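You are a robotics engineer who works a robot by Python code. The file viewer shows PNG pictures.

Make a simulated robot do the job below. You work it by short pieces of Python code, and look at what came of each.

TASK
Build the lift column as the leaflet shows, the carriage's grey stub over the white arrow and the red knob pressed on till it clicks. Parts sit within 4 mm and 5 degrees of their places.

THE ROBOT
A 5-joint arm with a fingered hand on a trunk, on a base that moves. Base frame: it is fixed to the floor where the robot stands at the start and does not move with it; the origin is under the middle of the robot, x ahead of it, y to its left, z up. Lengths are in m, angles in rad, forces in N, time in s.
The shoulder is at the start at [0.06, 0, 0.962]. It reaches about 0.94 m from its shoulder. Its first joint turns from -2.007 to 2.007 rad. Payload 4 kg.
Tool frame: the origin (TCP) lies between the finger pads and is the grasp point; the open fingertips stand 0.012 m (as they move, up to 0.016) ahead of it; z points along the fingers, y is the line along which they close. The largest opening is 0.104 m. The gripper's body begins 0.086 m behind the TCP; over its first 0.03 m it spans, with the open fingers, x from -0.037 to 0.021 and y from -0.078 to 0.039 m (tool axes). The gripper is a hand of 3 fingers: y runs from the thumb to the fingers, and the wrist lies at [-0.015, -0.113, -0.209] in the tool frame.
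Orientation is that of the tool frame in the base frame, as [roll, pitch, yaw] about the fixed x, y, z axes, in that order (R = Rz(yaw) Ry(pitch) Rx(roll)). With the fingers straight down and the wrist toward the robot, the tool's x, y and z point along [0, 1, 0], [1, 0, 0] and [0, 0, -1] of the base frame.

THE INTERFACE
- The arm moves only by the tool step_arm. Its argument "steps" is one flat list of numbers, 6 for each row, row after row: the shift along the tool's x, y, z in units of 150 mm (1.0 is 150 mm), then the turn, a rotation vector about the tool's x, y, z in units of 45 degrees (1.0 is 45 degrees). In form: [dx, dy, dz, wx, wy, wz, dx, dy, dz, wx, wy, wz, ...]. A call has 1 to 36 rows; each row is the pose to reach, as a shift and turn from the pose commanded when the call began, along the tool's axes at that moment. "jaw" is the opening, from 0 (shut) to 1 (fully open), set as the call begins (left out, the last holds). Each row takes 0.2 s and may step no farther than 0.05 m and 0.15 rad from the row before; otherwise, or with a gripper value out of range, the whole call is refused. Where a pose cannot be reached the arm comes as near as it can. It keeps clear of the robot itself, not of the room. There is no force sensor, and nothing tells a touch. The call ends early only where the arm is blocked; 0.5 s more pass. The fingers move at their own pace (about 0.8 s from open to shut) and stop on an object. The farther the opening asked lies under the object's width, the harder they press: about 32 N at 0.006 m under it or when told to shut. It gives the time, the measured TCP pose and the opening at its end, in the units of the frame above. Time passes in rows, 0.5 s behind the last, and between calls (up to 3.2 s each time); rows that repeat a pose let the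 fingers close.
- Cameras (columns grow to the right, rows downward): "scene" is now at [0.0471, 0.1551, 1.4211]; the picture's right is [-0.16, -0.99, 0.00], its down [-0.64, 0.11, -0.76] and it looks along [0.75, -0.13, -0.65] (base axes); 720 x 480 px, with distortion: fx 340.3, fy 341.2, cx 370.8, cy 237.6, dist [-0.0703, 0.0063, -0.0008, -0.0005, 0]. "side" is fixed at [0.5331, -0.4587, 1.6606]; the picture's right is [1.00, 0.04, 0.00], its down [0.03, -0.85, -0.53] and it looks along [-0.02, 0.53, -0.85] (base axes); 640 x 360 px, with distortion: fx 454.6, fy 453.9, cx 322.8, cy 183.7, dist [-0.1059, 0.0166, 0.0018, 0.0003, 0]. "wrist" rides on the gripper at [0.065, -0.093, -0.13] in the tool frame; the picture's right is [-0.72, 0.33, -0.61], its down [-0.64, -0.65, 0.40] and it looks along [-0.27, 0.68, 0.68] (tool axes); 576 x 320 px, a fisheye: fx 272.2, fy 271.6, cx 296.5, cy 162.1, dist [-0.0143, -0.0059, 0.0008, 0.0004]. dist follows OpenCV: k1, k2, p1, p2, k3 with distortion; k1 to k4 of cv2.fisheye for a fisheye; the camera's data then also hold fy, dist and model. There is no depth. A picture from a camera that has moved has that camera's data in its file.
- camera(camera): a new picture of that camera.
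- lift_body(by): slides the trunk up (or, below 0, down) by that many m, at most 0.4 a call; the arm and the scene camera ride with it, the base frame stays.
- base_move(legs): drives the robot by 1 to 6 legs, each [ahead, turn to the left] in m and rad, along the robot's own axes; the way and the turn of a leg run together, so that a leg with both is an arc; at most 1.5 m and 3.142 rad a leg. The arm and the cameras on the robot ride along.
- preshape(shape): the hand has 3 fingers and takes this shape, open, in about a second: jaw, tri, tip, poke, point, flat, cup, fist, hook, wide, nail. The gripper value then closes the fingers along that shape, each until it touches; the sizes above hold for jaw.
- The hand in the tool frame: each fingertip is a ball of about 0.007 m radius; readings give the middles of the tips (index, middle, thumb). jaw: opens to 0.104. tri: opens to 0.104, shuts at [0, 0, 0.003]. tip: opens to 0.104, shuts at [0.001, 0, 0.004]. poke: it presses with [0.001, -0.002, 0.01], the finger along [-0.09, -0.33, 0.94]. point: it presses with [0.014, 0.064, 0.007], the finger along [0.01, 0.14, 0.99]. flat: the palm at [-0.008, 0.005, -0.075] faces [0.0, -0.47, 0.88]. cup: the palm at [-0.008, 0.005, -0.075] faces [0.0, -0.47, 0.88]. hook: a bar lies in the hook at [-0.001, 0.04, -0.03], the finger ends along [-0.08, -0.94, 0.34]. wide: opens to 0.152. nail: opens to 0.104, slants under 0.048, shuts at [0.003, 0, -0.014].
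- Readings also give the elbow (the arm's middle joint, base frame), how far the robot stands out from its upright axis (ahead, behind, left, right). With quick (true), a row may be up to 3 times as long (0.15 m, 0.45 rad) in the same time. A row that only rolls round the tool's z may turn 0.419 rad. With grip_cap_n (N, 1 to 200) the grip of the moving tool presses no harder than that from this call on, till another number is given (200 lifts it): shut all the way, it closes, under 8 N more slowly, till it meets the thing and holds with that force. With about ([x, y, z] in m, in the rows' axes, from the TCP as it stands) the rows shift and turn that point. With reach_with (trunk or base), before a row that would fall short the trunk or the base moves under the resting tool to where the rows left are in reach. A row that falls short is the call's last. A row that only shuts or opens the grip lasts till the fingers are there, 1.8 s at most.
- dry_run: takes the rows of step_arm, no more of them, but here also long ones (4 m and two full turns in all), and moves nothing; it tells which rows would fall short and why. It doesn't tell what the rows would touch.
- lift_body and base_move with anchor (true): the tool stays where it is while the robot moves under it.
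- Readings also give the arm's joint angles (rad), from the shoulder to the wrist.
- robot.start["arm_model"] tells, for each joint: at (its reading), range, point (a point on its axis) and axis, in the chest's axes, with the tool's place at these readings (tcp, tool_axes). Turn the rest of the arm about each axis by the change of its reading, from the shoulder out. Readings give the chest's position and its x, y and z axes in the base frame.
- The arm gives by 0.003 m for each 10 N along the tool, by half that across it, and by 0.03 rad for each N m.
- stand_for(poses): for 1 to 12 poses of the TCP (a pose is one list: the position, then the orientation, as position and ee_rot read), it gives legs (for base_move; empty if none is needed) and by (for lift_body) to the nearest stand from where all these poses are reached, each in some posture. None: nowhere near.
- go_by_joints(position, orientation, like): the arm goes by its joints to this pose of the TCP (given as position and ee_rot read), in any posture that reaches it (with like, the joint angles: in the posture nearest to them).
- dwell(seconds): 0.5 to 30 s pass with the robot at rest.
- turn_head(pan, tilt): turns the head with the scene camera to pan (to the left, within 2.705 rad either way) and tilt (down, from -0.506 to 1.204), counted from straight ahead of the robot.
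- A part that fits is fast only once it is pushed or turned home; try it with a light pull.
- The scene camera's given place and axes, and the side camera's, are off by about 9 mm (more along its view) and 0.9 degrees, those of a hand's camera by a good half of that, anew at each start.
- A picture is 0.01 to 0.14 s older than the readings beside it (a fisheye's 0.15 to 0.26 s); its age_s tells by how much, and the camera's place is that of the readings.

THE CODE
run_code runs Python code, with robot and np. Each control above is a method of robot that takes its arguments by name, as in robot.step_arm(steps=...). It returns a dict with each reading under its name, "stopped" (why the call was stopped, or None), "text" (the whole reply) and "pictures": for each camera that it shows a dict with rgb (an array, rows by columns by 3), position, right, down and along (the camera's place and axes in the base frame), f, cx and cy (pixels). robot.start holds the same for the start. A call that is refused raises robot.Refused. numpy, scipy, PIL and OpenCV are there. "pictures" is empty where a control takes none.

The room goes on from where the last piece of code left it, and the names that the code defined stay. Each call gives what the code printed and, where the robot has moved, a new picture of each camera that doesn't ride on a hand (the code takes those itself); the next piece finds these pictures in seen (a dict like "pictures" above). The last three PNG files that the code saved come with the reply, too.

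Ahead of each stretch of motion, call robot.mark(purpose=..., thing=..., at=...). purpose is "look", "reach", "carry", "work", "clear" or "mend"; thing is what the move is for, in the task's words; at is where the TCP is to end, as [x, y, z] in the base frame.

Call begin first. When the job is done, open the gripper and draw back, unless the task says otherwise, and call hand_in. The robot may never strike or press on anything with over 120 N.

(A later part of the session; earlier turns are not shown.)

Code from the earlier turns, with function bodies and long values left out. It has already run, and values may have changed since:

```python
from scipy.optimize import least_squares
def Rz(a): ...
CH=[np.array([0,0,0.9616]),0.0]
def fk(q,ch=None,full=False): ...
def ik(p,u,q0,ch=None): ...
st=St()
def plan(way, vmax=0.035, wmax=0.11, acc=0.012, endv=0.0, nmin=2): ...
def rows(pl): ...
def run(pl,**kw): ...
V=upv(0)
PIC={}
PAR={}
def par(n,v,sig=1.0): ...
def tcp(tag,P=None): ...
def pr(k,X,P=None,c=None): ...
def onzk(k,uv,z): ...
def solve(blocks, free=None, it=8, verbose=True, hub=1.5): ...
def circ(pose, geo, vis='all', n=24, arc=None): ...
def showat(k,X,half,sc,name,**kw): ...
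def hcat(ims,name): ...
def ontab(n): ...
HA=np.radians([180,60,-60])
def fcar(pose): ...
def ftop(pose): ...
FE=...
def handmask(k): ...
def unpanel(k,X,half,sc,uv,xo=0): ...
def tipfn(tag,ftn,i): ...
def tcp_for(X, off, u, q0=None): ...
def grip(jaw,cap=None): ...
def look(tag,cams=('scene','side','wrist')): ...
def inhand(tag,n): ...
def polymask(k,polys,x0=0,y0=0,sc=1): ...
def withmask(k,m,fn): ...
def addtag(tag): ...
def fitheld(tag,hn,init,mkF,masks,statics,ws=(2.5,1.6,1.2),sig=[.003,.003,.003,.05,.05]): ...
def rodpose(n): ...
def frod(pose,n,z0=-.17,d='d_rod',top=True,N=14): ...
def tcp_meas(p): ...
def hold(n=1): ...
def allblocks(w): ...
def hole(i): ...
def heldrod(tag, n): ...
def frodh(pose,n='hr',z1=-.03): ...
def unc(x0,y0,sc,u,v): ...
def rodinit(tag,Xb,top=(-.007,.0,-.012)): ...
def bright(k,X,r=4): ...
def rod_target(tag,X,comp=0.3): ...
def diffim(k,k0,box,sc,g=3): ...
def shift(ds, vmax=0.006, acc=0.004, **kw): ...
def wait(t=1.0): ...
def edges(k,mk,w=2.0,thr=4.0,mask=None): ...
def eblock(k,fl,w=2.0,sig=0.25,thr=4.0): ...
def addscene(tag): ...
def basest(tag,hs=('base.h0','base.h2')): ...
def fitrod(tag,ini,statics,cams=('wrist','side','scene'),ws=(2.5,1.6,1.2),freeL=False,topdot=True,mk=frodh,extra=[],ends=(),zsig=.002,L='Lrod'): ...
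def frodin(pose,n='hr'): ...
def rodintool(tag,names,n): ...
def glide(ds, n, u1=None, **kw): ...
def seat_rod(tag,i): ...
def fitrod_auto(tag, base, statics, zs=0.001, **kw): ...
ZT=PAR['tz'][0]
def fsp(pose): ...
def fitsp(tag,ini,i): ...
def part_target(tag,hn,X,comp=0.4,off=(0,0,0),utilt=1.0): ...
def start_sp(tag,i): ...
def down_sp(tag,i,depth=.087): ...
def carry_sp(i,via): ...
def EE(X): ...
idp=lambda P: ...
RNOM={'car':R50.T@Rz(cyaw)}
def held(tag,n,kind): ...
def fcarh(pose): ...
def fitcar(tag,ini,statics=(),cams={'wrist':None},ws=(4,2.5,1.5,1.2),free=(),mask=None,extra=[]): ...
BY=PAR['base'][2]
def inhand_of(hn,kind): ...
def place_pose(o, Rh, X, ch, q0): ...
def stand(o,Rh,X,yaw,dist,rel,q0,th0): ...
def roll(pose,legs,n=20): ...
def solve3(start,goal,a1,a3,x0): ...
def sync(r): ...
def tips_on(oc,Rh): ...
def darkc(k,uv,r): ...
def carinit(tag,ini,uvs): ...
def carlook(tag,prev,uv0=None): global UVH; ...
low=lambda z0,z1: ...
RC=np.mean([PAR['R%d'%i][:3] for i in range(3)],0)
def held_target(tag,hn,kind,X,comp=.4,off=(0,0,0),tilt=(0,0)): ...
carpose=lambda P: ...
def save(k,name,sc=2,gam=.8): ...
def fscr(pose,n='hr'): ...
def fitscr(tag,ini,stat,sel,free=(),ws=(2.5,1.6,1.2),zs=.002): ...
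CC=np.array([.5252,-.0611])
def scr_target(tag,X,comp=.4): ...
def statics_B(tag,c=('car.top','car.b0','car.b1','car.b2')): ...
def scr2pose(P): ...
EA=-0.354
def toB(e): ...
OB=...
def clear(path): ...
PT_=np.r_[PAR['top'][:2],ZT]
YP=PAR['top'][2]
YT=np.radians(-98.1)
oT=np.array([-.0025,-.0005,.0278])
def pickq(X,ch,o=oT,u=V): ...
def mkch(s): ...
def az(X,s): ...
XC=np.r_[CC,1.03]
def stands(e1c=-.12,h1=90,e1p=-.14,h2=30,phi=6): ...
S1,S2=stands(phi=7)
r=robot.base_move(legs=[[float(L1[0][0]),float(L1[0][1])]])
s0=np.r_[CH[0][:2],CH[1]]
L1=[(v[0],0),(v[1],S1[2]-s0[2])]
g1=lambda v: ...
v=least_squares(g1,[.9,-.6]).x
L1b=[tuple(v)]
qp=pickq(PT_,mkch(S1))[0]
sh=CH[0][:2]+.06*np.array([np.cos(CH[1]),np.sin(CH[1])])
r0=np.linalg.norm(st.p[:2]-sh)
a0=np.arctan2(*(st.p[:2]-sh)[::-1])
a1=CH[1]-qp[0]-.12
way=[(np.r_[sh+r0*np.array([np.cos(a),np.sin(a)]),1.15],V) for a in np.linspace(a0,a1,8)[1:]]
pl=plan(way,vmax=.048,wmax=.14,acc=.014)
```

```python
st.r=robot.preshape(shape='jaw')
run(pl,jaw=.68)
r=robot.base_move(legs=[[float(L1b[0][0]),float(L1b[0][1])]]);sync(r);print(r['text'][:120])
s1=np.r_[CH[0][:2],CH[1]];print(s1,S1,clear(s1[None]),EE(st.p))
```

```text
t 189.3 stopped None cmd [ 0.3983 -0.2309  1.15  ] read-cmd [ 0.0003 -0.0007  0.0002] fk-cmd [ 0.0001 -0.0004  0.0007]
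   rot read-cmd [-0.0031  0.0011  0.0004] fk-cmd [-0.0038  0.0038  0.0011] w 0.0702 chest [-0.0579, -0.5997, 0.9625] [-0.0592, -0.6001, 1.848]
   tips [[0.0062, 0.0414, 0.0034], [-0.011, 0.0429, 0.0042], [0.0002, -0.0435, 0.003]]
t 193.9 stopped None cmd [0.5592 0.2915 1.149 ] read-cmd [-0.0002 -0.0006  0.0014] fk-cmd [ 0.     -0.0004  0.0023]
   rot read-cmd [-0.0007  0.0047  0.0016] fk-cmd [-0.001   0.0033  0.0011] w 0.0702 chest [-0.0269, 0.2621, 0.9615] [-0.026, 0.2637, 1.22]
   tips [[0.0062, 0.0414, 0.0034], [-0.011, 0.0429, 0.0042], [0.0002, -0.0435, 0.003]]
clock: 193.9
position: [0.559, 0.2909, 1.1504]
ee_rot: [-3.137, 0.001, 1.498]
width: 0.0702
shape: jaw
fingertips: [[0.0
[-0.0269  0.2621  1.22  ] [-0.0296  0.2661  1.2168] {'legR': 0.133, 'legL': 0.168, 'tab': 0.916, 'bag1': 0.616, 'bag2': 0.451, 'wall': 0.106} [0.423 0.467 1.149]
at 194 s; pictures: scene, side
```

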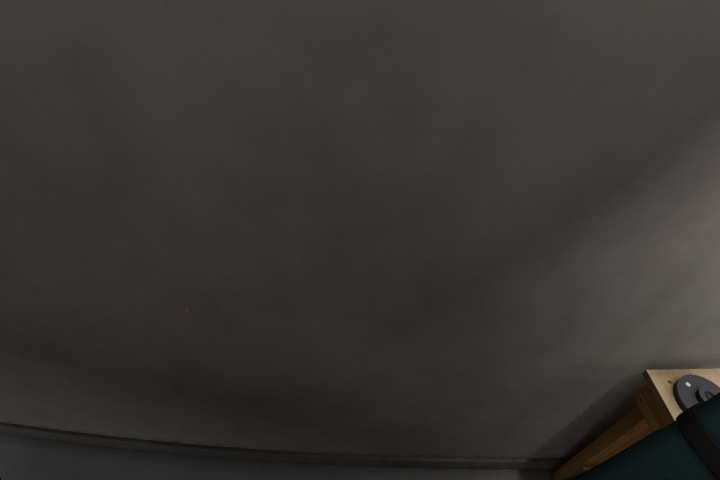

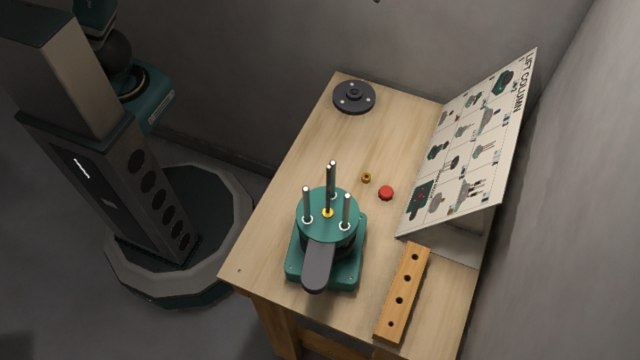

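```python
CH[0][2]=.9621;st.p,st.R=fk(st.q)
qg,g,Rg,e=pickq(PT_,CH);print(qg,g,np.degrees(np.arctan2(Rg[1,1],Rg[0,1])-EA))
robot.mark(purpose='reach',thing='top plate',at=[float(x) for x in g])
pl=plan([(np.r_[g[:2]+[-.006,-.022],.98],V),(g+[0,0,.04],V)],vmax=.04,acc=.01);print(len(pl))
print(robot.dry_run(steps=rows(pl))['text'])
run(pl,jaw=.62);wait(.5)
look(74);addscene('74');tag='74'
X=PT_+[0,0,.02]
hcat([showat('wrist'+tag,X,90,4,None,feats=FE['top']),showat('side'+tag,X,45,8,None,feats=FE['top'])],'a.png')
```

```text
[1.144  0.5491 1.8482 0.0984 0.    ] [0.581  0.3784 0.7874] 24.64049692561973
13
every row is in reach
fingertips at the last pose, as now bent (base frame): [[0.621, 0.388, 0.824], [0.623, 0.371, 0.824], [0.537, 0.375, 0.826]]
t 196.9 stopped None cmd [0.581  0.3784 0.8274] read-cmd [-0.0012 -0.0007  0.001 ] fk-cmd [-0.0011 -0.0006  0.0017]
   rot read-cmd [-0.0023  0.0034 -0.0019] fk-cmd [ 0.0009  0.0033 -0.0026] w 0.0648 chest [-0.0268, 0.2622, 0.9615] [-0.0261, 0.2636, 1.222]
   tips [[0.0059, 0.0389, 0.0041], [-0.0111, 0.0397, 0.0037], [-0.0006, -0.04, 0.0027]]
at 197 s; pictures: scene, side, a.png
```

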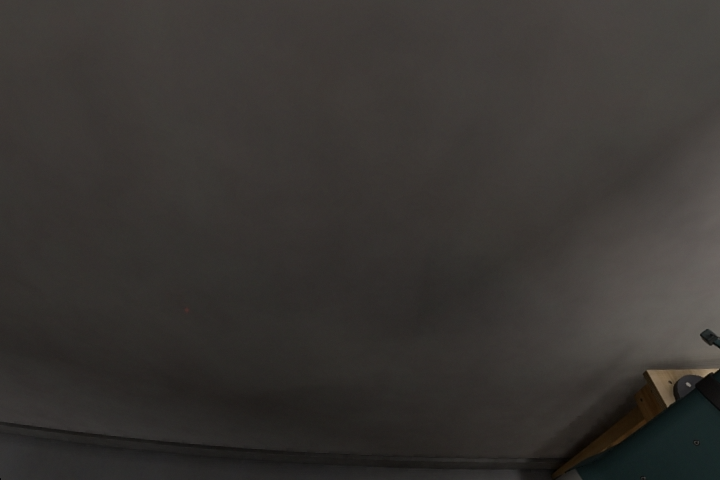

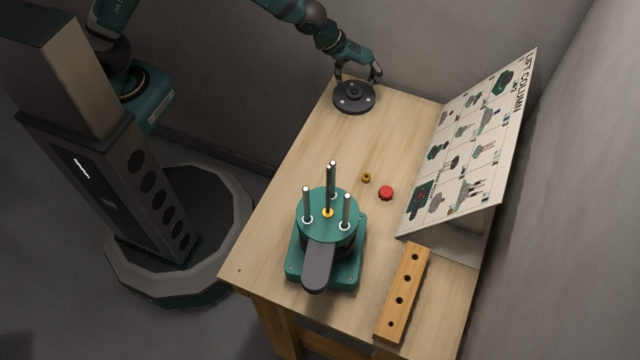

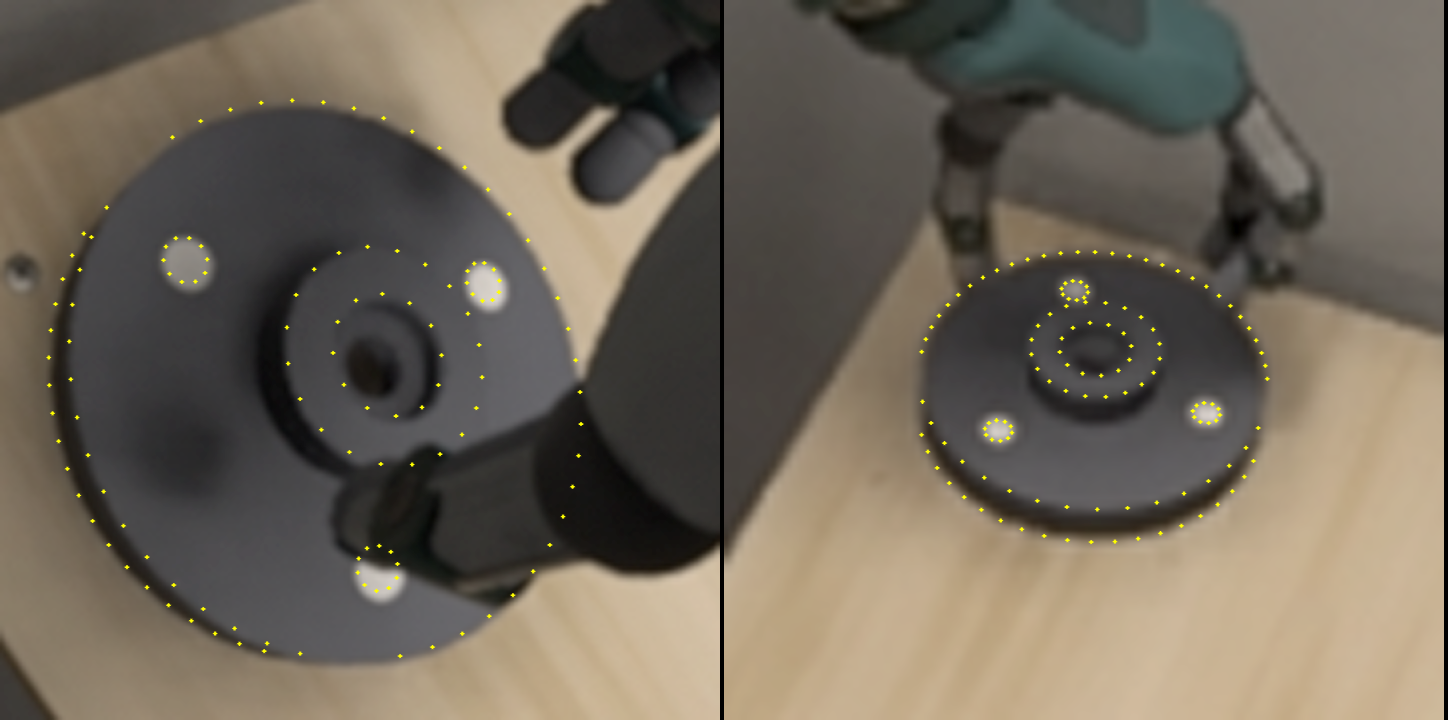

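```python
par('d_tp',[.058,.0163,.005,.0214,.0297,.0105,.024,.0055],[.001,.001,.001,.002,.003,.003,.005,.002])
def ftp(pose):
    d=lambda P:P['d_tp']
    F={'tp.top':circ(pose,lambda P:(0,0,d(P)[1]-.0004,d(P)[0]),'back',24),
       'tp.bot':circ(pose,lambda P:(0,0,.0004,d(P)[0]),'front',24),
       'tp.topf':circ(pose,lambda P:(0,0,d(P)[1]-.0004,d(P)[0]-.0003),'front',20),
       'tp.bossf':circ(pose,lambda P:(0,0,d(P)[4]-.0002,d(P)[3]-.0002),'front',12),
       'tp.bossb':circ(pose,lambda P:(0,0,d(P)[4]-.0002,d(P)[3]-.0002),'back',12),
       'tp.bossl':circ(pose,lambda P:(0,0,d(P)[1],d(P)[3]),'front',12),
       'tp.rec':circ(pose,lambda P:(0,0,d(P)[4],d(P)[5]),'all',16),
       'tp.recb':circ(pose,lambda P:(0,0,d(P)[6],d(P)[5]),'back',8),
       'tp.c':circ(pose,lambda P:(0,0,d(P)[6],d(P)[7]),'all',10)}
    for i in range(3): F['tp.h%d'%i]=circ(pose,lambda P,a=HA[i]:(P['pcr'][0]*np.cos(a),P['pcr'][0]*np.sin(a),d(P)[1]+.0002,d(P)[2]),'all',12)
    return F
def toppose(P): return np.r_[P['top'][:2],ZT],Rz(P['top'][2])
FT=ftp(toppose)
im=showat('wrist74',PT_+[0,0,.025],35,14,None,feats=FT,gam=.5);im2=showat('wrist74',PT_+[0,0,.025],35,14,None,feats={},gam=.5);hcat([im,im2],'a.png')
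print(PAR['pcr'],HA)
```

```text
[0.0401] [ 3.1416  1.0472 -1.0472]
at 197 s; pictures: a.png
```

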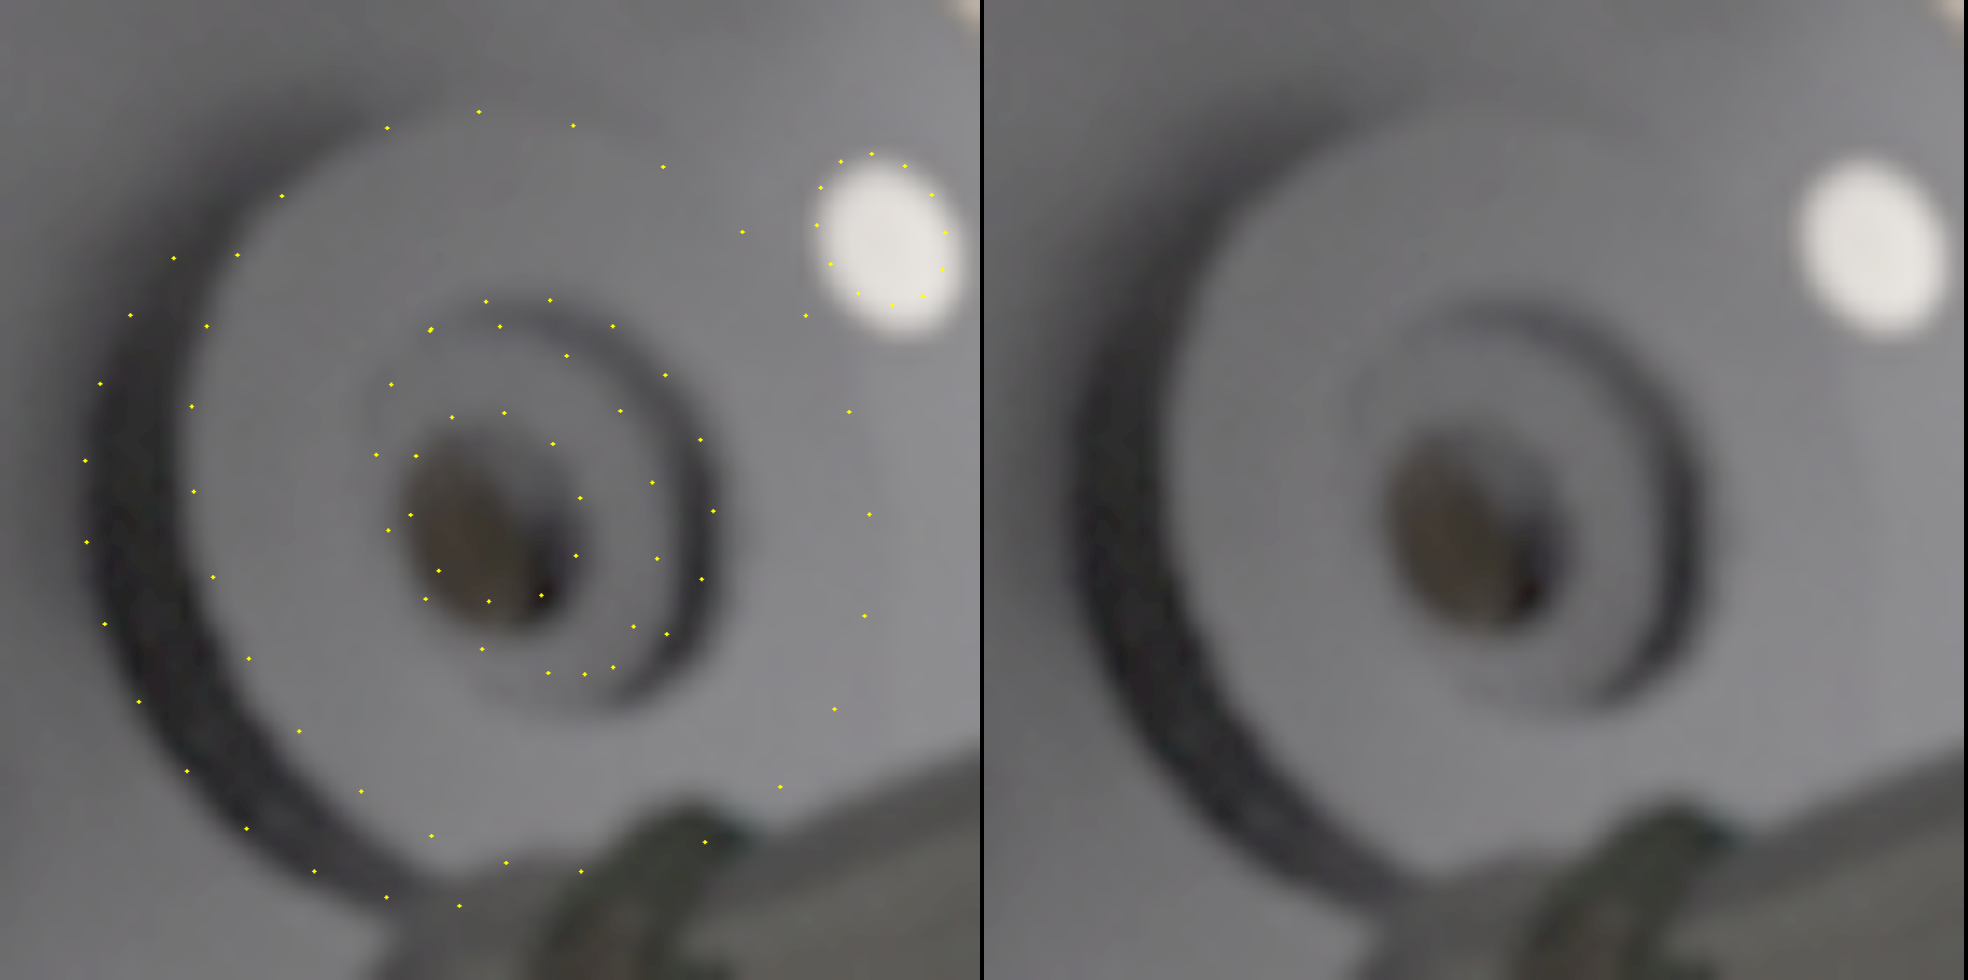

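```python
PAR['d_tp'][:]=[.058,.0163,.0055,.0218,.0297,.0115,.0255,.0058]
tag='74';par('top',PAR['top'].copy(),[.001,.001,.02])
FT['tp.rec']=circ(toppose,lambda P:(0,0,P['d_tp'][4],P['d_tp'][5]),'back',10)
PIC['wrist74']['mask']=PIC['wrist74']['mask']|polymask('wrist74',[[(320,480),(440,435),(580,380),(720,130),(720,600),(500,620),(330,560)]],*(np.round(pr('wrist74',PT_+[0,0,.02])[0])-90),4)
for w in(2.5,1.6,1.2):
    Bq=eblock('wrist'+tag,{k:v for k,v in FT.items() if k!='tp.bossb'},w,thr=3)+eblock('side'+tag,{k:FT[k] for k in('tp.top','tp.bot','tp.h0','tp.h1','tp.h2','tp.bossf')},w)
    Bq+=eblock('side'+tag,FE['brass'],w)+eblock('side'+tag,FE['knob'],w)+eblock('side'+tag,{k:FE['car2'][k] for k in('car.top','car.b0','car.b1','car.b2')},w)
    SD=solve(Bq,free=['tcp'+tag,'side'+tag,'top','d_tp'],it=4,verbose=False)
print(PAR['top'],SD['top'],np.degrees(PAR['top'][2]),'\n',PAR['d_tp'],SD['d_tp'],'\n',PAR['tcp'+tag],[round(float(np.sqrt(np.mean(f(PAR)**2))),2) for n,f in Bq])
t,R=tcp(tag);X=np.r_[PAR['top'][:2],ZT];print('tcp-cmd',t-st.p,'plate in tool',R.T@(X-t),'axis in tool',R.T@[0,0,1],'yaw rel',np.degrees(PAR['top'][2]-np.arctan2(R[1,1],R[0,1])))
X=PT_+[0,0,.02]
hcat([showat('wrist'+tag,X,80,6,None,gam=.6),showat('side'+tag,X,30,16,None,gam=.6)],'a.png')
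```

```text
[ 0.5811  0.3755 -1.4157] [0.0002 0.0002 0.0026] -81.11138007817759 
 [0.0582 0.0165 0.0048 0.0221 0.0307 0.0117 0.0229 0.0065] [0.0001 0.0002 0.     0.0001 0.0003 0.0001 0.0003 0.0001] 
 [ 0.0013  0.0005 -0.0002 -0.0005  0.0005  0.0001] [0.66, 0.58, 0.7, 1.66, 0.95]
tcp-cmd [-0.0004  0.0007  0.0013] plate in tool [-0.0036  0.0005  0.0691] axis in tool [ 0.     -0.0041 -1.    ] yaw rel -85.36994057221614
at 197 s; pictures: a.png
```

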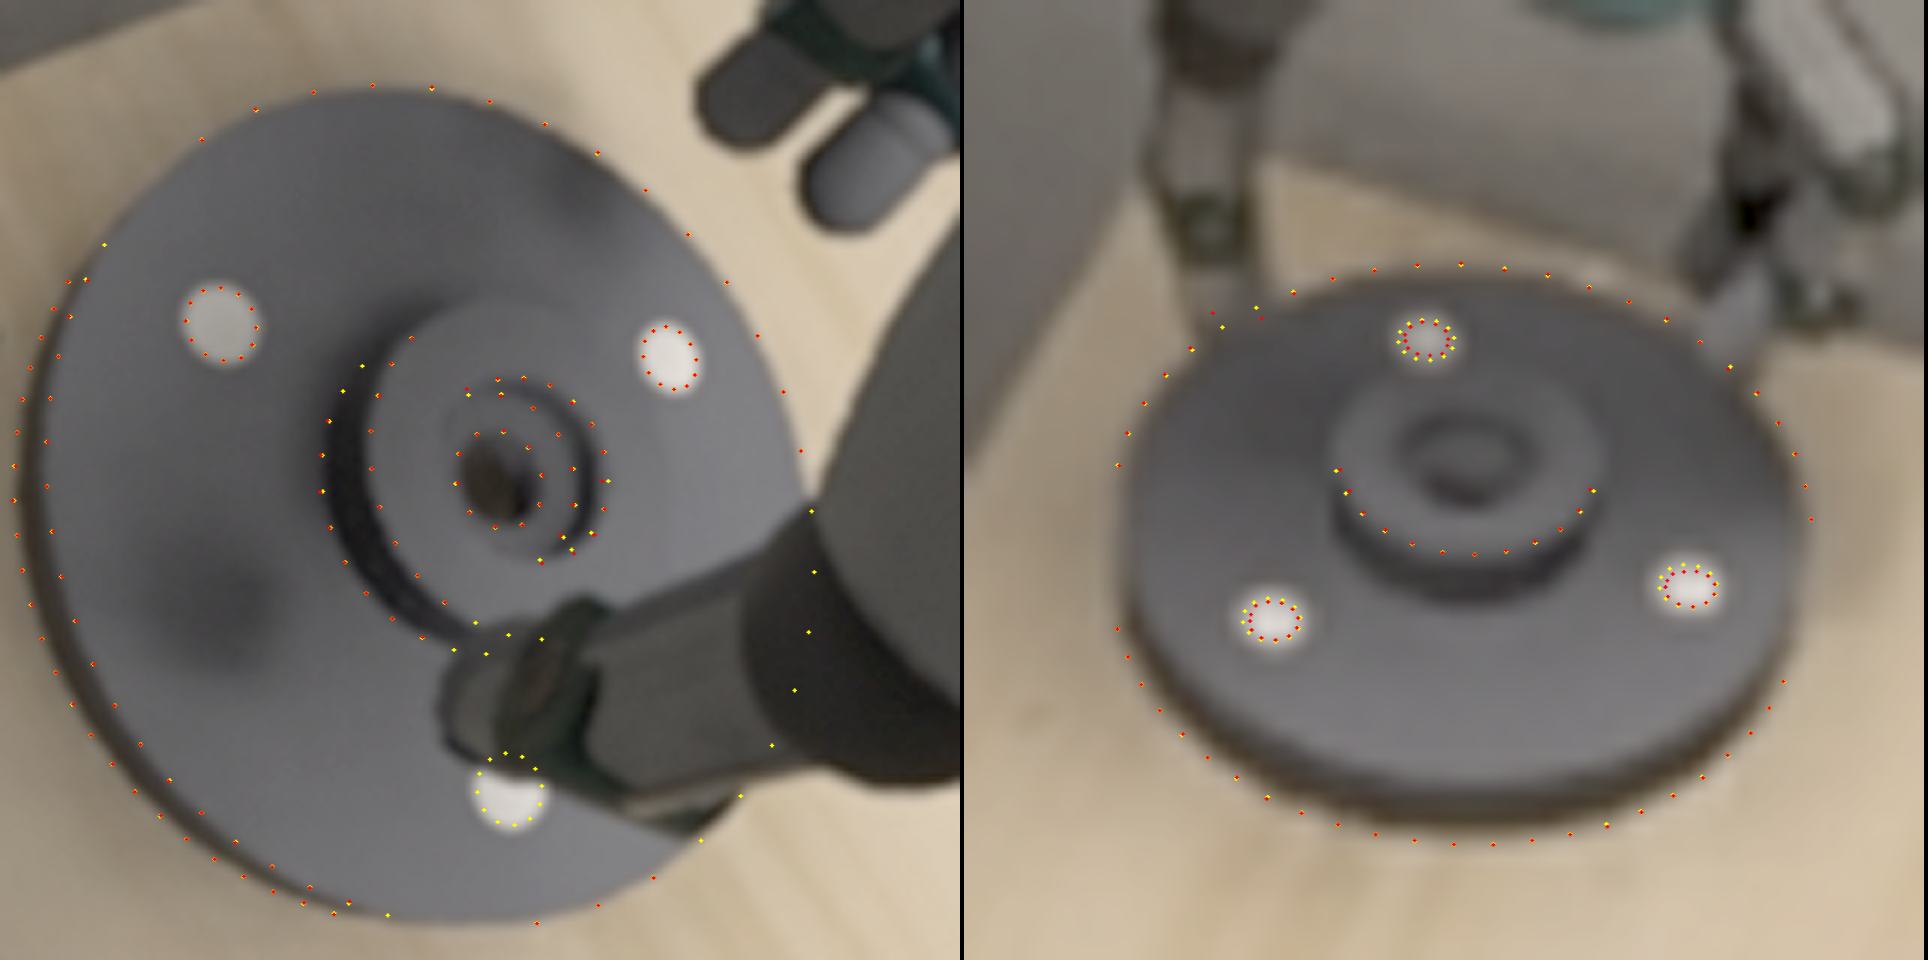

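```python
d=R@np.array([-.0009,.0006,0]);d[2]=-.0402
glide([d],6);wait(.5)
look(75);addscene('75');tag='75'
Bq=[]
for w in(2,1.3):
    Bq=eblock('wrist'+tag,{k:FT[k] for k in('tp.top','tp.bot','tp.h0','tp.bossf','tp.rec','tp.c')},w,thr=3)
    solve(Bq,free=['tcp'+tag],it=4,verbose=False)
t,R=tcp(tag);X=np.r_[PAR['top'][:2],ZT];print('tcp-cmd',t-st.p,'plate in tool',R.T@(X-t),'axis in tool',R.T@[0,0,1],[round(float(np.sqrt(np.mean(f(PAR)**2))),2) for n,f in Bq])
X=PT_+[0,0,.02]
hcat([showat('wrist'+tag,X,100,4,None,gam=.6),showat('side'+tag,X,33,12,None,gam=.6,feats=FT)],'a.png')
```

```text
t 198.9 stopped None cmd [0.5817 0.3776 0.7872] read-cmd [0.0008 0.0004 0.0015] fk-cmd [-0.0009 -0.0009  0.001 ]
   rot read-cmd [-0.0023  0.0034 -0.0003] fk-cmd [-0.0004  0.0052 -0.0015] w 0.0646 chest [-0.0267, 0.2623, 0.9615] [-0.0261, 0.2636, 1.222]
   tips [[0.0059, 0.0389, 0.0041], [-0.0111, 0.0397, 0.0037], [-0.0006, -0.04, 0.0027]]
tcp-cmd [0.0001 0.001  0.0011] plate in tool [-0.0031 -0.0008  0.0287] axis in tool [ 0.0004 -0.0047 -1.    ] [0.71]
at 199 s; pictures: scene, side, a.png
```

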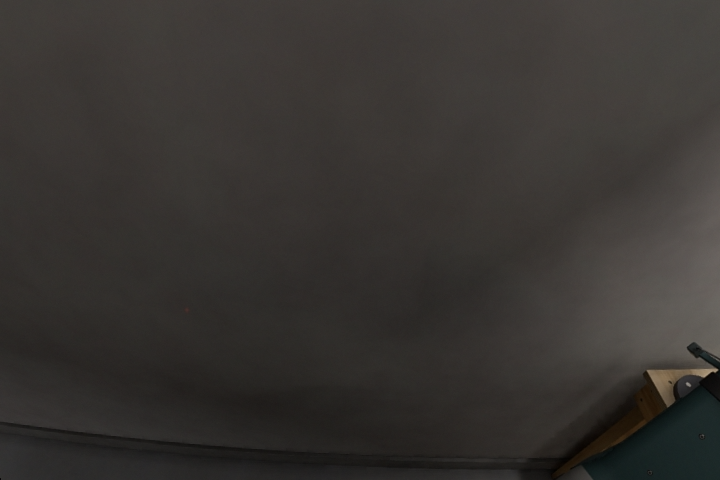

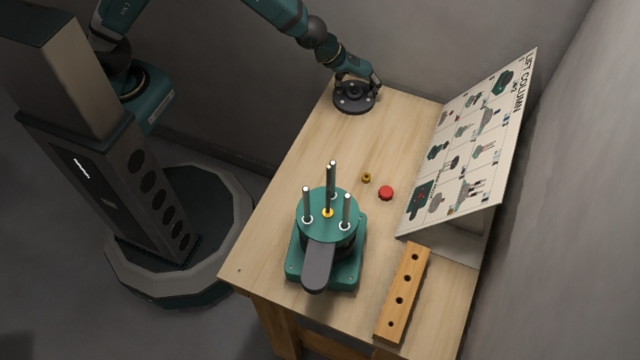

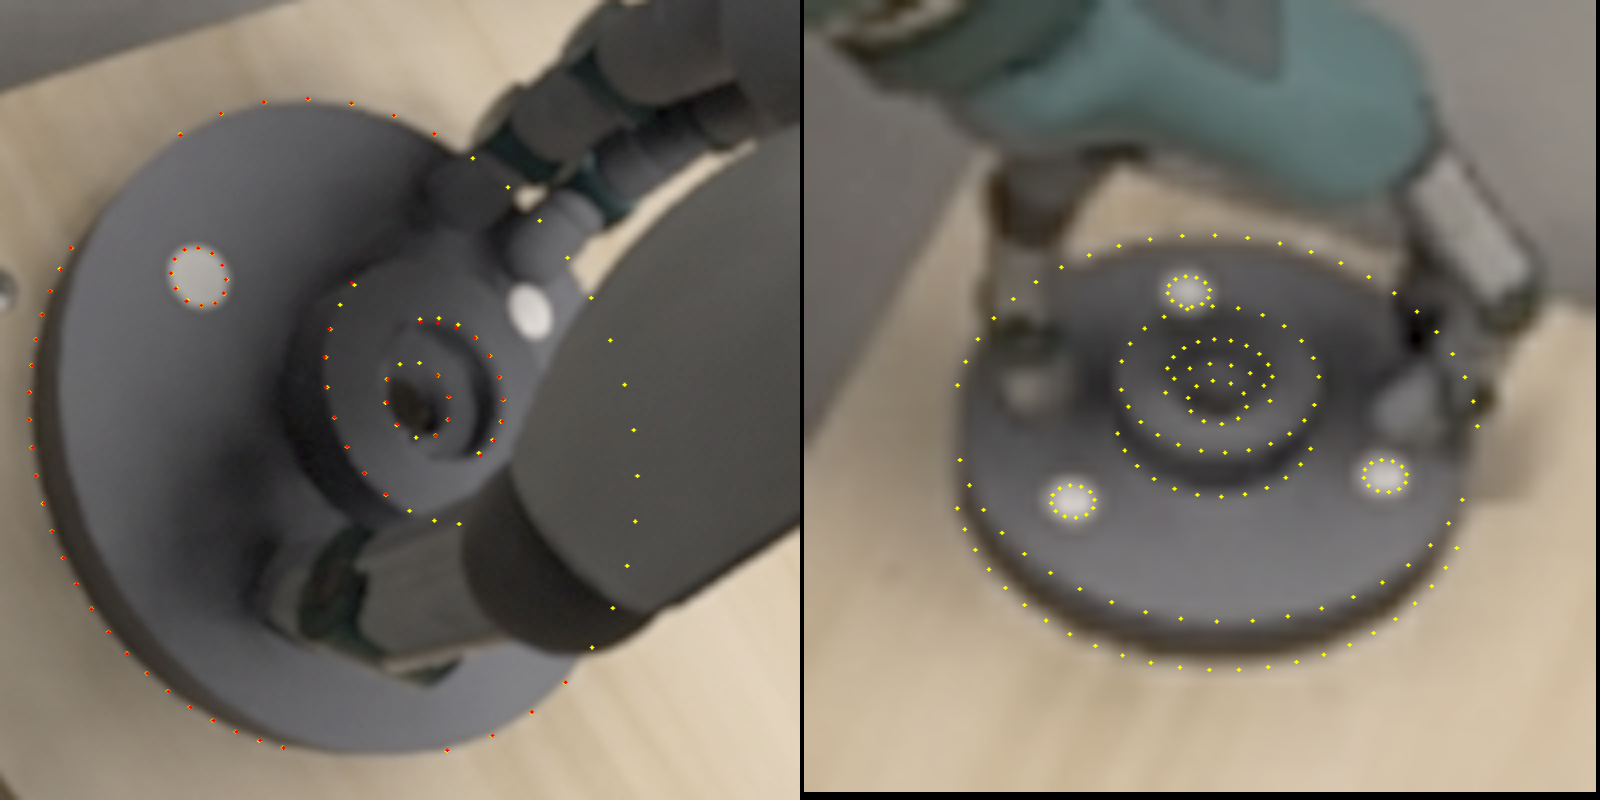

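```python
grip(0,22)
robot.mark(purpose='carry',thing='top plate',at=[.5275,-.060,1.052])
glide([[-.001,-.002,.02]],4);wait(.5)
look(76);addscene('76');tag='76'
RNOM['tp']=R.T@Rz(PAR['top'][2])
def fittp(tag,ini,statics=(),cams={'wrist':('tp.top','tp.bot','tp.topf','tp.h0','tp.h1','tp.bossf','tp.rec','tp.c')},ws=(3,2,1.3),extra=[],mask=None):
    hn='ht'+tag;par(hn,ini,[.004]*3+[.06]*3);pose=held(tag,hn,'tp');F=ftp(pose);F['tp.rec']=circ(pose,lambda P:(0,0,P['d_tp'][4],P['d_tp'][5]),'back',10)
    for w in ws:
        Bq=list(extra)
        for k,fl in statics: Bq+=eblock(k,fl,min(w,2.5))
        for c,sel in cams.items():
            k=c+tag
            if c=='wrist' and mask is not None: Bq+=withmask(k,mask,lambda:eblock(k,{a:F[a] for a in sel},w,thr=3))
            else: Bq+=eblock(k,{a:F[a] for a in sel},min(w,2.5),thr=3)
        SD=solve(Bq,free=[hn,'tcp'+tag,'scene'+tag,'side'+tag],it=4,verbose=False)
    t,R=pose(PAR);print(hn,PAR[hn],'+-',SD[hn],'\n  at',t,'axis',R[:,2],'yaw',np.degrees(np.arctan2(R[1,0],R[0,0])),'tcp-cmd',tcp(tag)[0]-PIC['wrist'+tag]['cmd'][0],'rms',[round(float(np.sqrt(np.mean(f(PAR)**2))),2) for n,f in Bq])
    return F,t,R
par('ht76',[-.003,-.0005,.0287,0,0,0]);F=ftp(held('76','ht76','tp'));X=held('76','ht76','tp')(PAR)[0]+[0,0,.02]
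print(np.round(pr('wrist76',X)[0])-100)
hcat([showat('wrist'+tag,X,100,4,None,gam=.5,feats=F),showat('side'+tag,X,33,12,None,gam=.6,feats=F)],'a.png')
```

```text
t 201.3 stopped None cmd [0.5817 0.3776 0.7872] read-cmd [0.0007 0.0005 0.0012] fk-cmd [-0.0004 -0.0009  0.0012]
   rot read-cmd [-0.0023  0.0034 -0.0003] fk-cmd [-0.0003  0.0032 -0.0015] w 0.035 chest [-0.0267, 0.2622, 0.9615] [-0.0261, 0.2636, 1.222]
   tips [[0.0066, 0.0233, 0.0042], [-0.0127, 0.0237, 0.0038], [-0.0003, -0.0283, 0.0034]]
t 202.4 stopped None cmd [0.5807 0.3756 0.8072] read-cmd [-0.0016  0.0001  0.0015] fk-cmd [-0.0018 -0.001   0.0016]
   rot read-cmd [-0.0033  0.0034  0.0019] fk-cmd [-0.002   0.0031  0.0012] w 0.0343 chest [-0.0268, 0.2622, 0.9615] [-0.0261, 0.2636, 1.222]
   tips [[0.0067, 0.0226, 0.0039], [-0.011, 0.024, 0.0039], [-0.0002, -0.0273, 0.0033]]
[186. 118.]
at 203 s; pictures: scene, side, a.png
```

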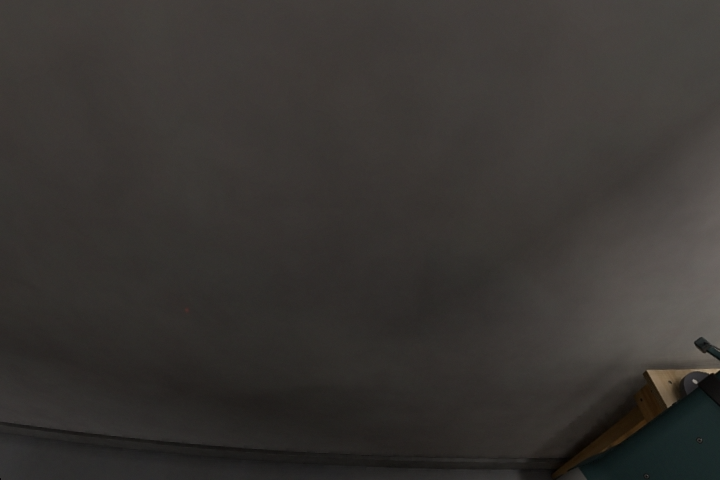

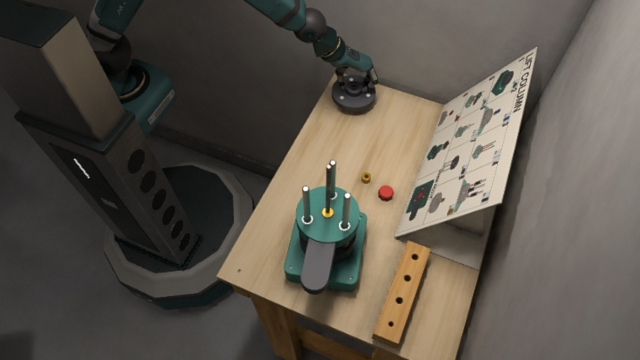

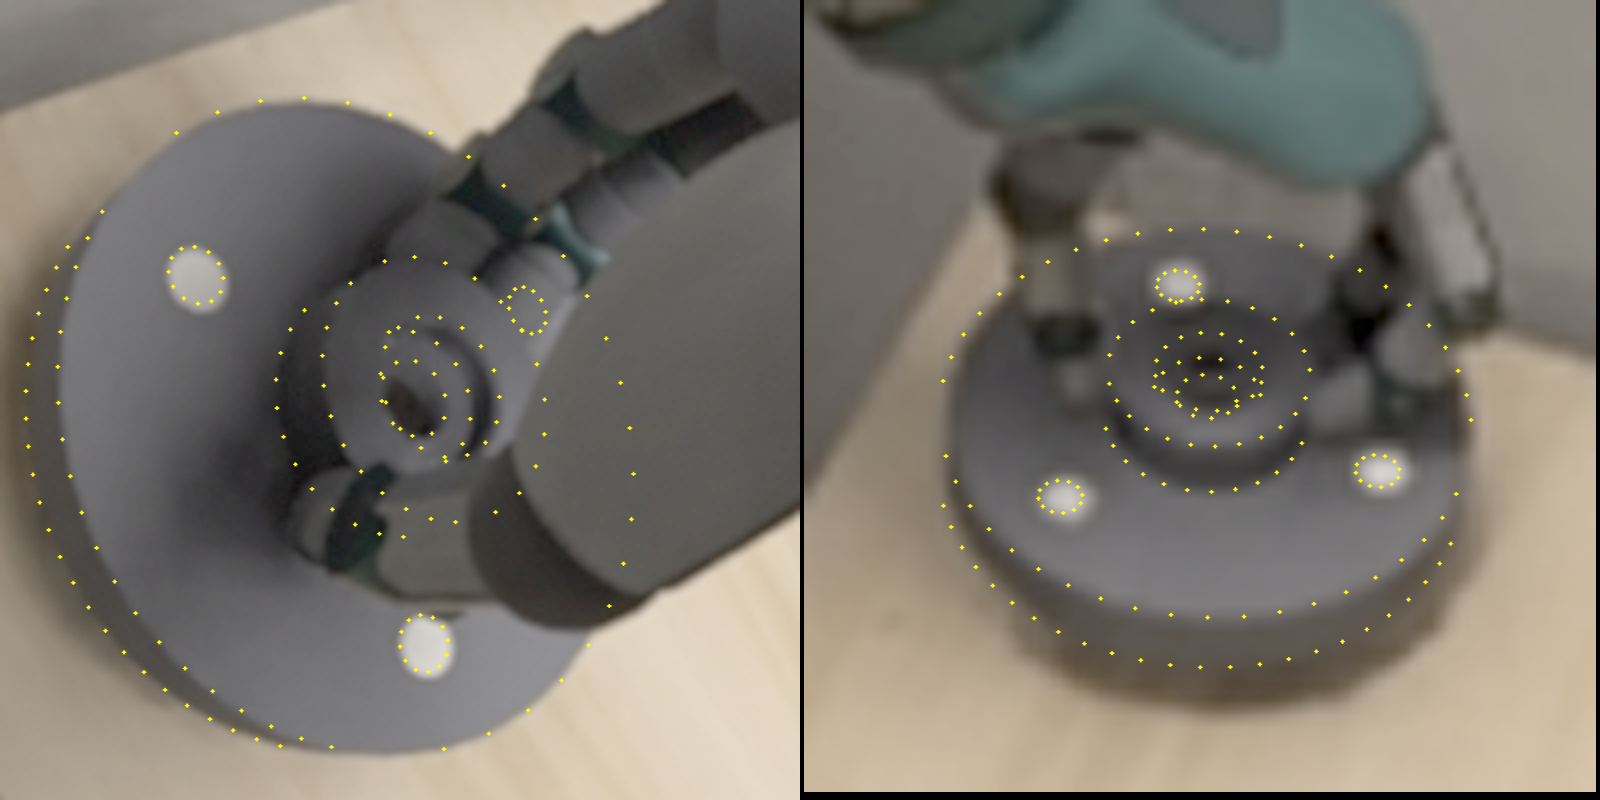

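```python
mtp=polymask('wrist76',[[(380,250),(430,180),(470,125),(580,20),(800,0),(800,540),(600,645),(470,625),(400,612),(320,580),(280,530),(300,465),(380,450),(470,465),(505,430),(545,330),(480,290),(430,268)]],186,118,4)
WS=('tp.top','tp.bot','tp.topf','tp.h0','tp.h1','tp.h2','tp.bossf','tp.rec','tp.c')
side_st=lambda tag:[('side'+tag,FE['brass']),('side'+tag,FE['knob']),('side'+tag,{k:FE['car2'][k] for k in('car.top','car.b0','car.b1','car.b2')})]
F,tt,Rt=fittp('76',[-.003,-.001,.0287,0,0,0],side_st('76'),cams={'wrist':WS,'side':('tp.h0','tp.h1','tp.h2','tp.topf')},mask=mtp)
hcat([showat('wrist'+tag,X,100,4,None,gam=.5),showat('side'+tag,X,33,12,None,gam=.6)],'a.png')
o,Rh=inhand_of('ht76','tp');print(o,Rh[:,2])
# rods' own yaw and centre from all their pictures
print([np.degrees(np.arctan2(*(PAR['R%d'%i][:2]-RC[:2])[::-1])-HA[i]) for i in range(3)],np.degrees(BY))
s1=np.r_[CH[0][:2],CH[1]]
def yaw_at(s,o,Rh,z=1.04): return place_pose(o,Rh,np.r_[CC,z],mkch(s),np.array([.3,.3,1.3,.9,0]))
for turn in(-1.0,-1.1,-1.2,-1.3):
    for a2 in(-.04,0,.03):
        f=lambda v:yaw_at(roll(s1,[(v[0],0),(a2,turn)])[-1],o,Rh)[1]-YT
        a1=least_squares(f,[-.2]).x[0];P_=roll(s1,[(a1,0),(a2,turn)]);print(turn,a2,round(a1,3),P_[-1],clear(P_)['legR'],yaw_at(P_[-1],o,Rh)[0])
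```

```text
ht76 [-0.0033 -0.0007  0.0289  0.003   0.017   0.0148] +- [0.0001 0.0001 0.0001 0.0024 0.0028 0.0019] 
  at [0.579  0.3727 0.7798] axis [-0.0007 -0.0143  0.9999] yaw -80.27301644879432 tcp-cmd [-0.0012  0.0006  0.0016] rms [0.71, 1.66, 1.06, 0.7, 1.07]
[-0.0033 -0.0007  0.0289] [-0.0168 -0.0061 -0.9998]
[np.float64(-97.9502495105798), np.float64(-98.18956581232632), np.float64(-97.81753329073834)] -98.15436674265382
-1.0 -0.04 -0.177 [-0.1164  0.0709  0.22  ] 0.039 [ 0.4812  0.2907  1.3783  0.8327 -0.0281]
-1.0 0 -0.209 [-0.0986  0.0662  0.22  ] 0.027 [ 0.4812  0.2327  1.4564  0.8126 -0.0281]
-1.0 0.03 -0.233 [-0.0852  0.0626  0.22  ] 0.018 [ 0.4812  0.1902  1.5118  0.7997 -0.0281]
-1.1 -0.04 -0.173 [-0.116   0.0764  0.12  ] 0.039 [ 0.3812  0.2859  1.3849  0.8309 -0.0281]
-1.1 0 -0.203 [-0.0967  0.0713  0.12  ] 0.028 [ 0.3812  0.2234  1.4686  0.8096 -0.0281]
-1.1 0.03 -0.226 [-0.0823  0.0674  0.12  ] 0.02 [ 0.3812  0.1777  1.5277  0.7963 -0.0281]
-1.2 -0.04 -0.168 [-0.1154  0.0822  0.02  ] 0.04 [ 0.2812  0.2825  1.3896  0.8297 -0.0281]
-1.2 0 -0.197 [-0.0948  0.0766  0.02  ] 0.029 [ 0.2812  0.2158  1.4786  0.8073 -0.0281]
-1.2 0.03 -0.219 [-0.0793  0.0725  0.02  ] 0.021 [ 0.2812  0.1671  1.5411  0.7934 -0.0281]
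-1.3 -0.04 -0.164 [-0.1146  0.088  -0.08  ] 0.039 [ 0.1812  0.2805  1.3922  0.829  -0.0281]
-1.3 0 -0.192 [-0.0927  0.0822 -0.08  ] 0.029 [ 0.1812  0.21    1.4861  0.8055 -0.0281]
-1.3 0.03 -0.212 [-0.0763  0.0778 -0.08  ] 0.021 [ 0.1812  0.1585  1.552   0.7912 -0.0281]
at 203 s; pictures: a.png
```

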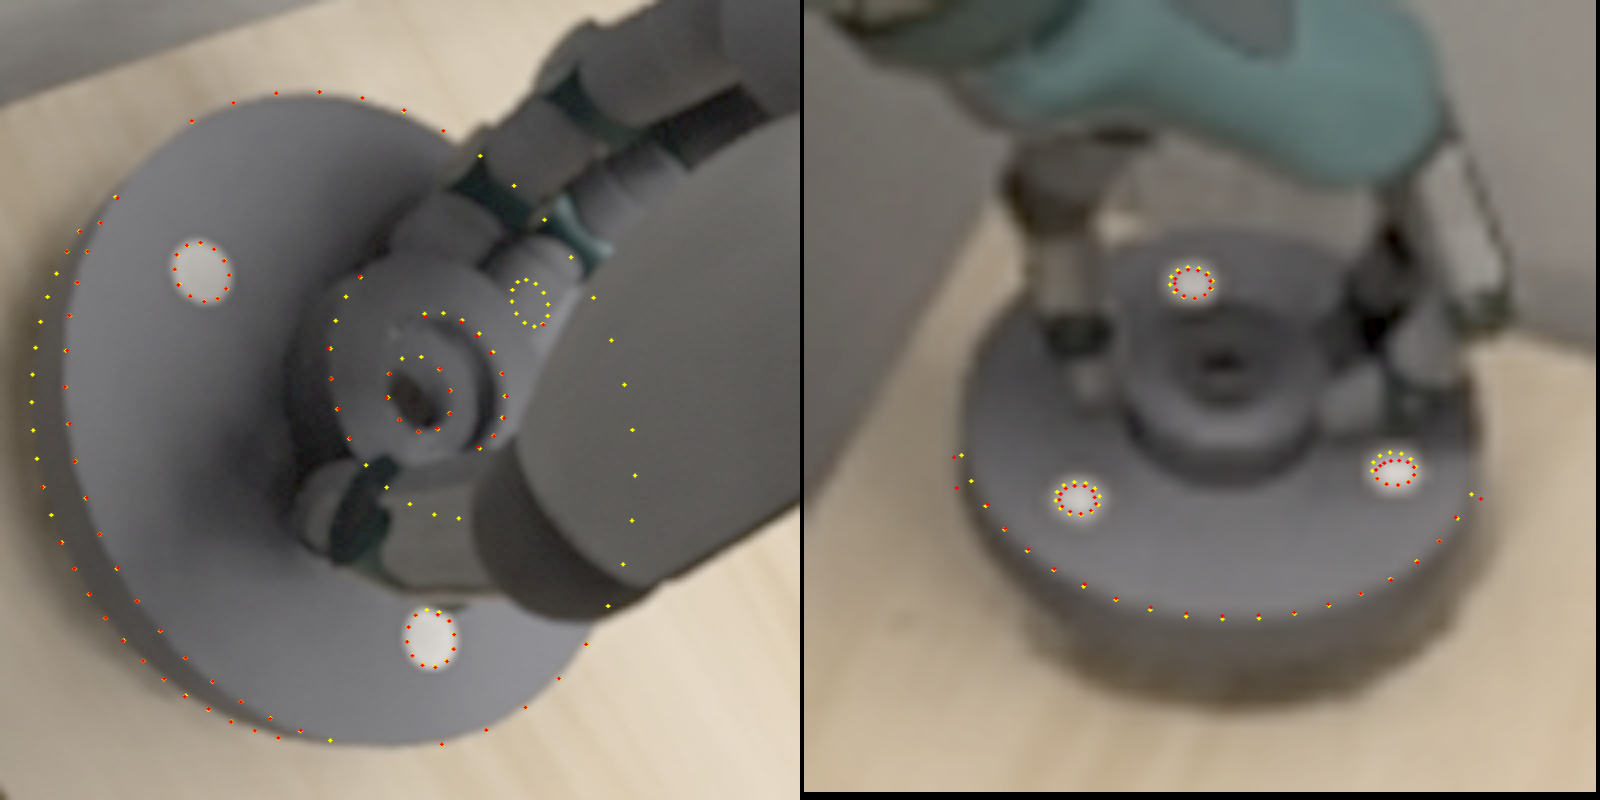

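```python
YT=np.radians(-98.05)
uT=Rh[:,2]
pl=plan([(st.p+[-.008,-.014,.10],st.R.T@[0,0,1.]),(np.r_[st.p[:2]+[-.008,-.014],1.15],uT)],vmax=.036,acc=.009);print(len(pl),pl[-1][0])
run(pl)
r=robot.base_move(legs=[[-.203,0.]]);sync(r);CH[0][2]=.9621;st.p,st.R=fk(st.q);print(r['text'][:100])
wait(.5);look(77);addscene('77');tag='77'
F,tt,Rt=fittp('77',PAR['ht76'],side_st('77'),cams={'wrist':WS},mask=mtp)
s1=np.r_[CH[0][:2],CH[1]];o,Rh=inhand_of('ht77','tp')
for turn in(-1.0,-1.1,-1.2):
    f=lambda v:yaw_at(roll(s1,[(v[0],turn)])[-1],o,Rh)[1]-YT
    a1=least_squares(f,[0.]).x[0];P_=roll(s1,[(a1,turn)]);print(turn,round(a1,4),P_[-1],clear(P_)['legR'],yaw_at(P_[-1],o,Rh)[0])
```

```text
14 [ 1.1701  0.2516  1.202   1.0481 -0.0281]
t 206.1 stopped None cmd [0.5727 0.3616 1.15  ] read-cmd [-0.0013  0.0002  0.0016] fk-cmd [-0.0005 -0.0006  0.0021]
   rot read-cmd [-0.0004  0.0035  0.0006] fk-cmd [-0.0013  0.0043  0.0006] w 0.0333 chest [-0.0267, 0.2623, 0.9615] [-0.0261, 0.2636, 1.222]
   tips [[0.0067, 0.0226, 0.0039], [-0.011, 0.024, 0.0039], [0.001, -0.0268, 0.0033]]
t 207.9 stopped None cmd [0.5041 0.1714 1.1503] read-cmd [-0.0009 -0.0005  0.0016] fk-cmd [-0.0005 -0.0006  0.0021]
   rot read-cmd [-0.0006  0.0055 -0.0001] fk-cmd [-0.0013  0.0043  0.0006] w 0.0332 chest [-0.0958, 0.0739, 0.9624] [-0.0987, 0.0743, 1.218]
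   tips [[0.0067, 0.0226, 0.0039], [-0.011, 0.024, 0.0039], [0.001, -0.0268, 0.0033]]
clock: 207.9
position: [0.5032, 0.1709, 1.1519]
ee_rot: [-3.13, 0.017, 1.64]
width: 0.0332
shape: ja
ht77 [-0.0033 -0.0005  0.029   0.0015  0.0141 -0.0041] +- [0.0001 0.0001 0.0001 0.002  0.0022 0.0019] 
  at [0.5021 0.1679 1.1224] axis [0.0064 0.0033 1.    ] yaw -81.52390046337815 tcp-cmd [-0.0014  0.0003  0.0014] rms [0.71, 1.66, 1.1, 0.78]
-1.0 -0.0284 [-0.1163  0.056   0.2168] 0.034 [ 0.4541  0.2777  1.3961  0.8268 -0.023 ]
-1.1 -0.0224 [-0.1125  0.0608  0.1168] 0.032 [ 0.3541  0.2621  1.4173  0.8212 -0.023 ]
-1.2 -0.0155 [-0.1077  0.0655  0.0168] 0.03 [ 0.2541  0.2453  1.4399  0.8155 -0.023 ]
at 208 s; pictures: scene, side
```

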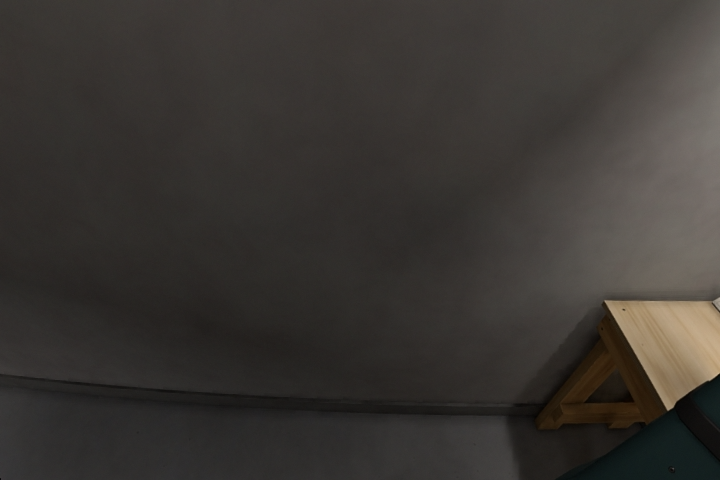

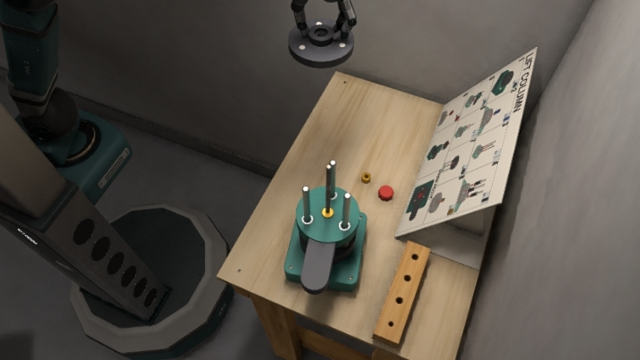

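```python
F,tt,Rt=fittp('77',PAR['ht77'],side_st('77'),cams={'wrist':WS,'side':('tp.h0','tp.h1','tp.h2','tp.topf','tp.bot','tp.bossf')},mask=mtp)
X=tt+[0,0,.02];hcat([showat('wrist'+tag,X,100,4,None,gam=.5),showat('side'+tag,X,40,10,None,gam=.6)],'a.png')
Y=[onzk('side77',bright('side77',tt+Rt@[.0401*np.cos(a),.0401*np.sin(a),.0167],5),tt[2]+.0167) for a in HA];c=np.mean(Y,0);print(c,[round(float(np.degrees(np.arctan2(*(y-c)[:2][::-1])-a)),2) for y,a in zip(Y,HA)],[np.linalg.norm(y-c) for y in Y])
o,Rh=inhand_of('ht77','tp')
for turn in(-1.0,-1.1,-1.2):
    f=lambda v:yaw_at(roll(s1,[(v[0],turn)])[-1],o,Rh)[1]-YT
    a1=least_squares(f,[0.]).x[0];P_=roll(s1,[(a1,turn)]);print(turn,round(a1,4),P_[-1],clear(P_)['legR'],yaw_at(P_[-1],o,Rh)[0])
```

```text
ht77 [-0.0032 -0.0005  0.029  -0.0001  0.0141 -0.0051] +- [0.0001 0.0001 0.0001 0.0019 0.002  0.0017] 
  at [0.503  0.1683 1.1228] axis [0.0091 0.0031 1.    ] yaw -81.64555613821543 tcp-cmd [-0.0005  0.0007  0.0017] rms [0.71, 1.65, 1.11, 0.79, 0.99]
[0.5033 0.1681 1.1395] [-81.74, -84.22, -82.13] [np.float64(0.04195679716220148), np.float64(0.041278959740088945), np.float64(0.04005101745515776)]
-1.0 -0.0293 [-0.117   0.0554  0.2168] 0.034 [ 0.4529  0.2783  1.3959  0.8249 -0.0228]
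-1.1 -0.0233 [-0.1132  0.0602  0.1168] 0.032 [ 0.3529  0.2628  1.4169  0.8194 -0.0228]
-1.2 -0.0165 [-0.1085  0.0649  0.0168] 0.031 [ 0.2529  0.2462  1.4392  0.8137 -0.0228]
at 208 s; pictures: a.png
```

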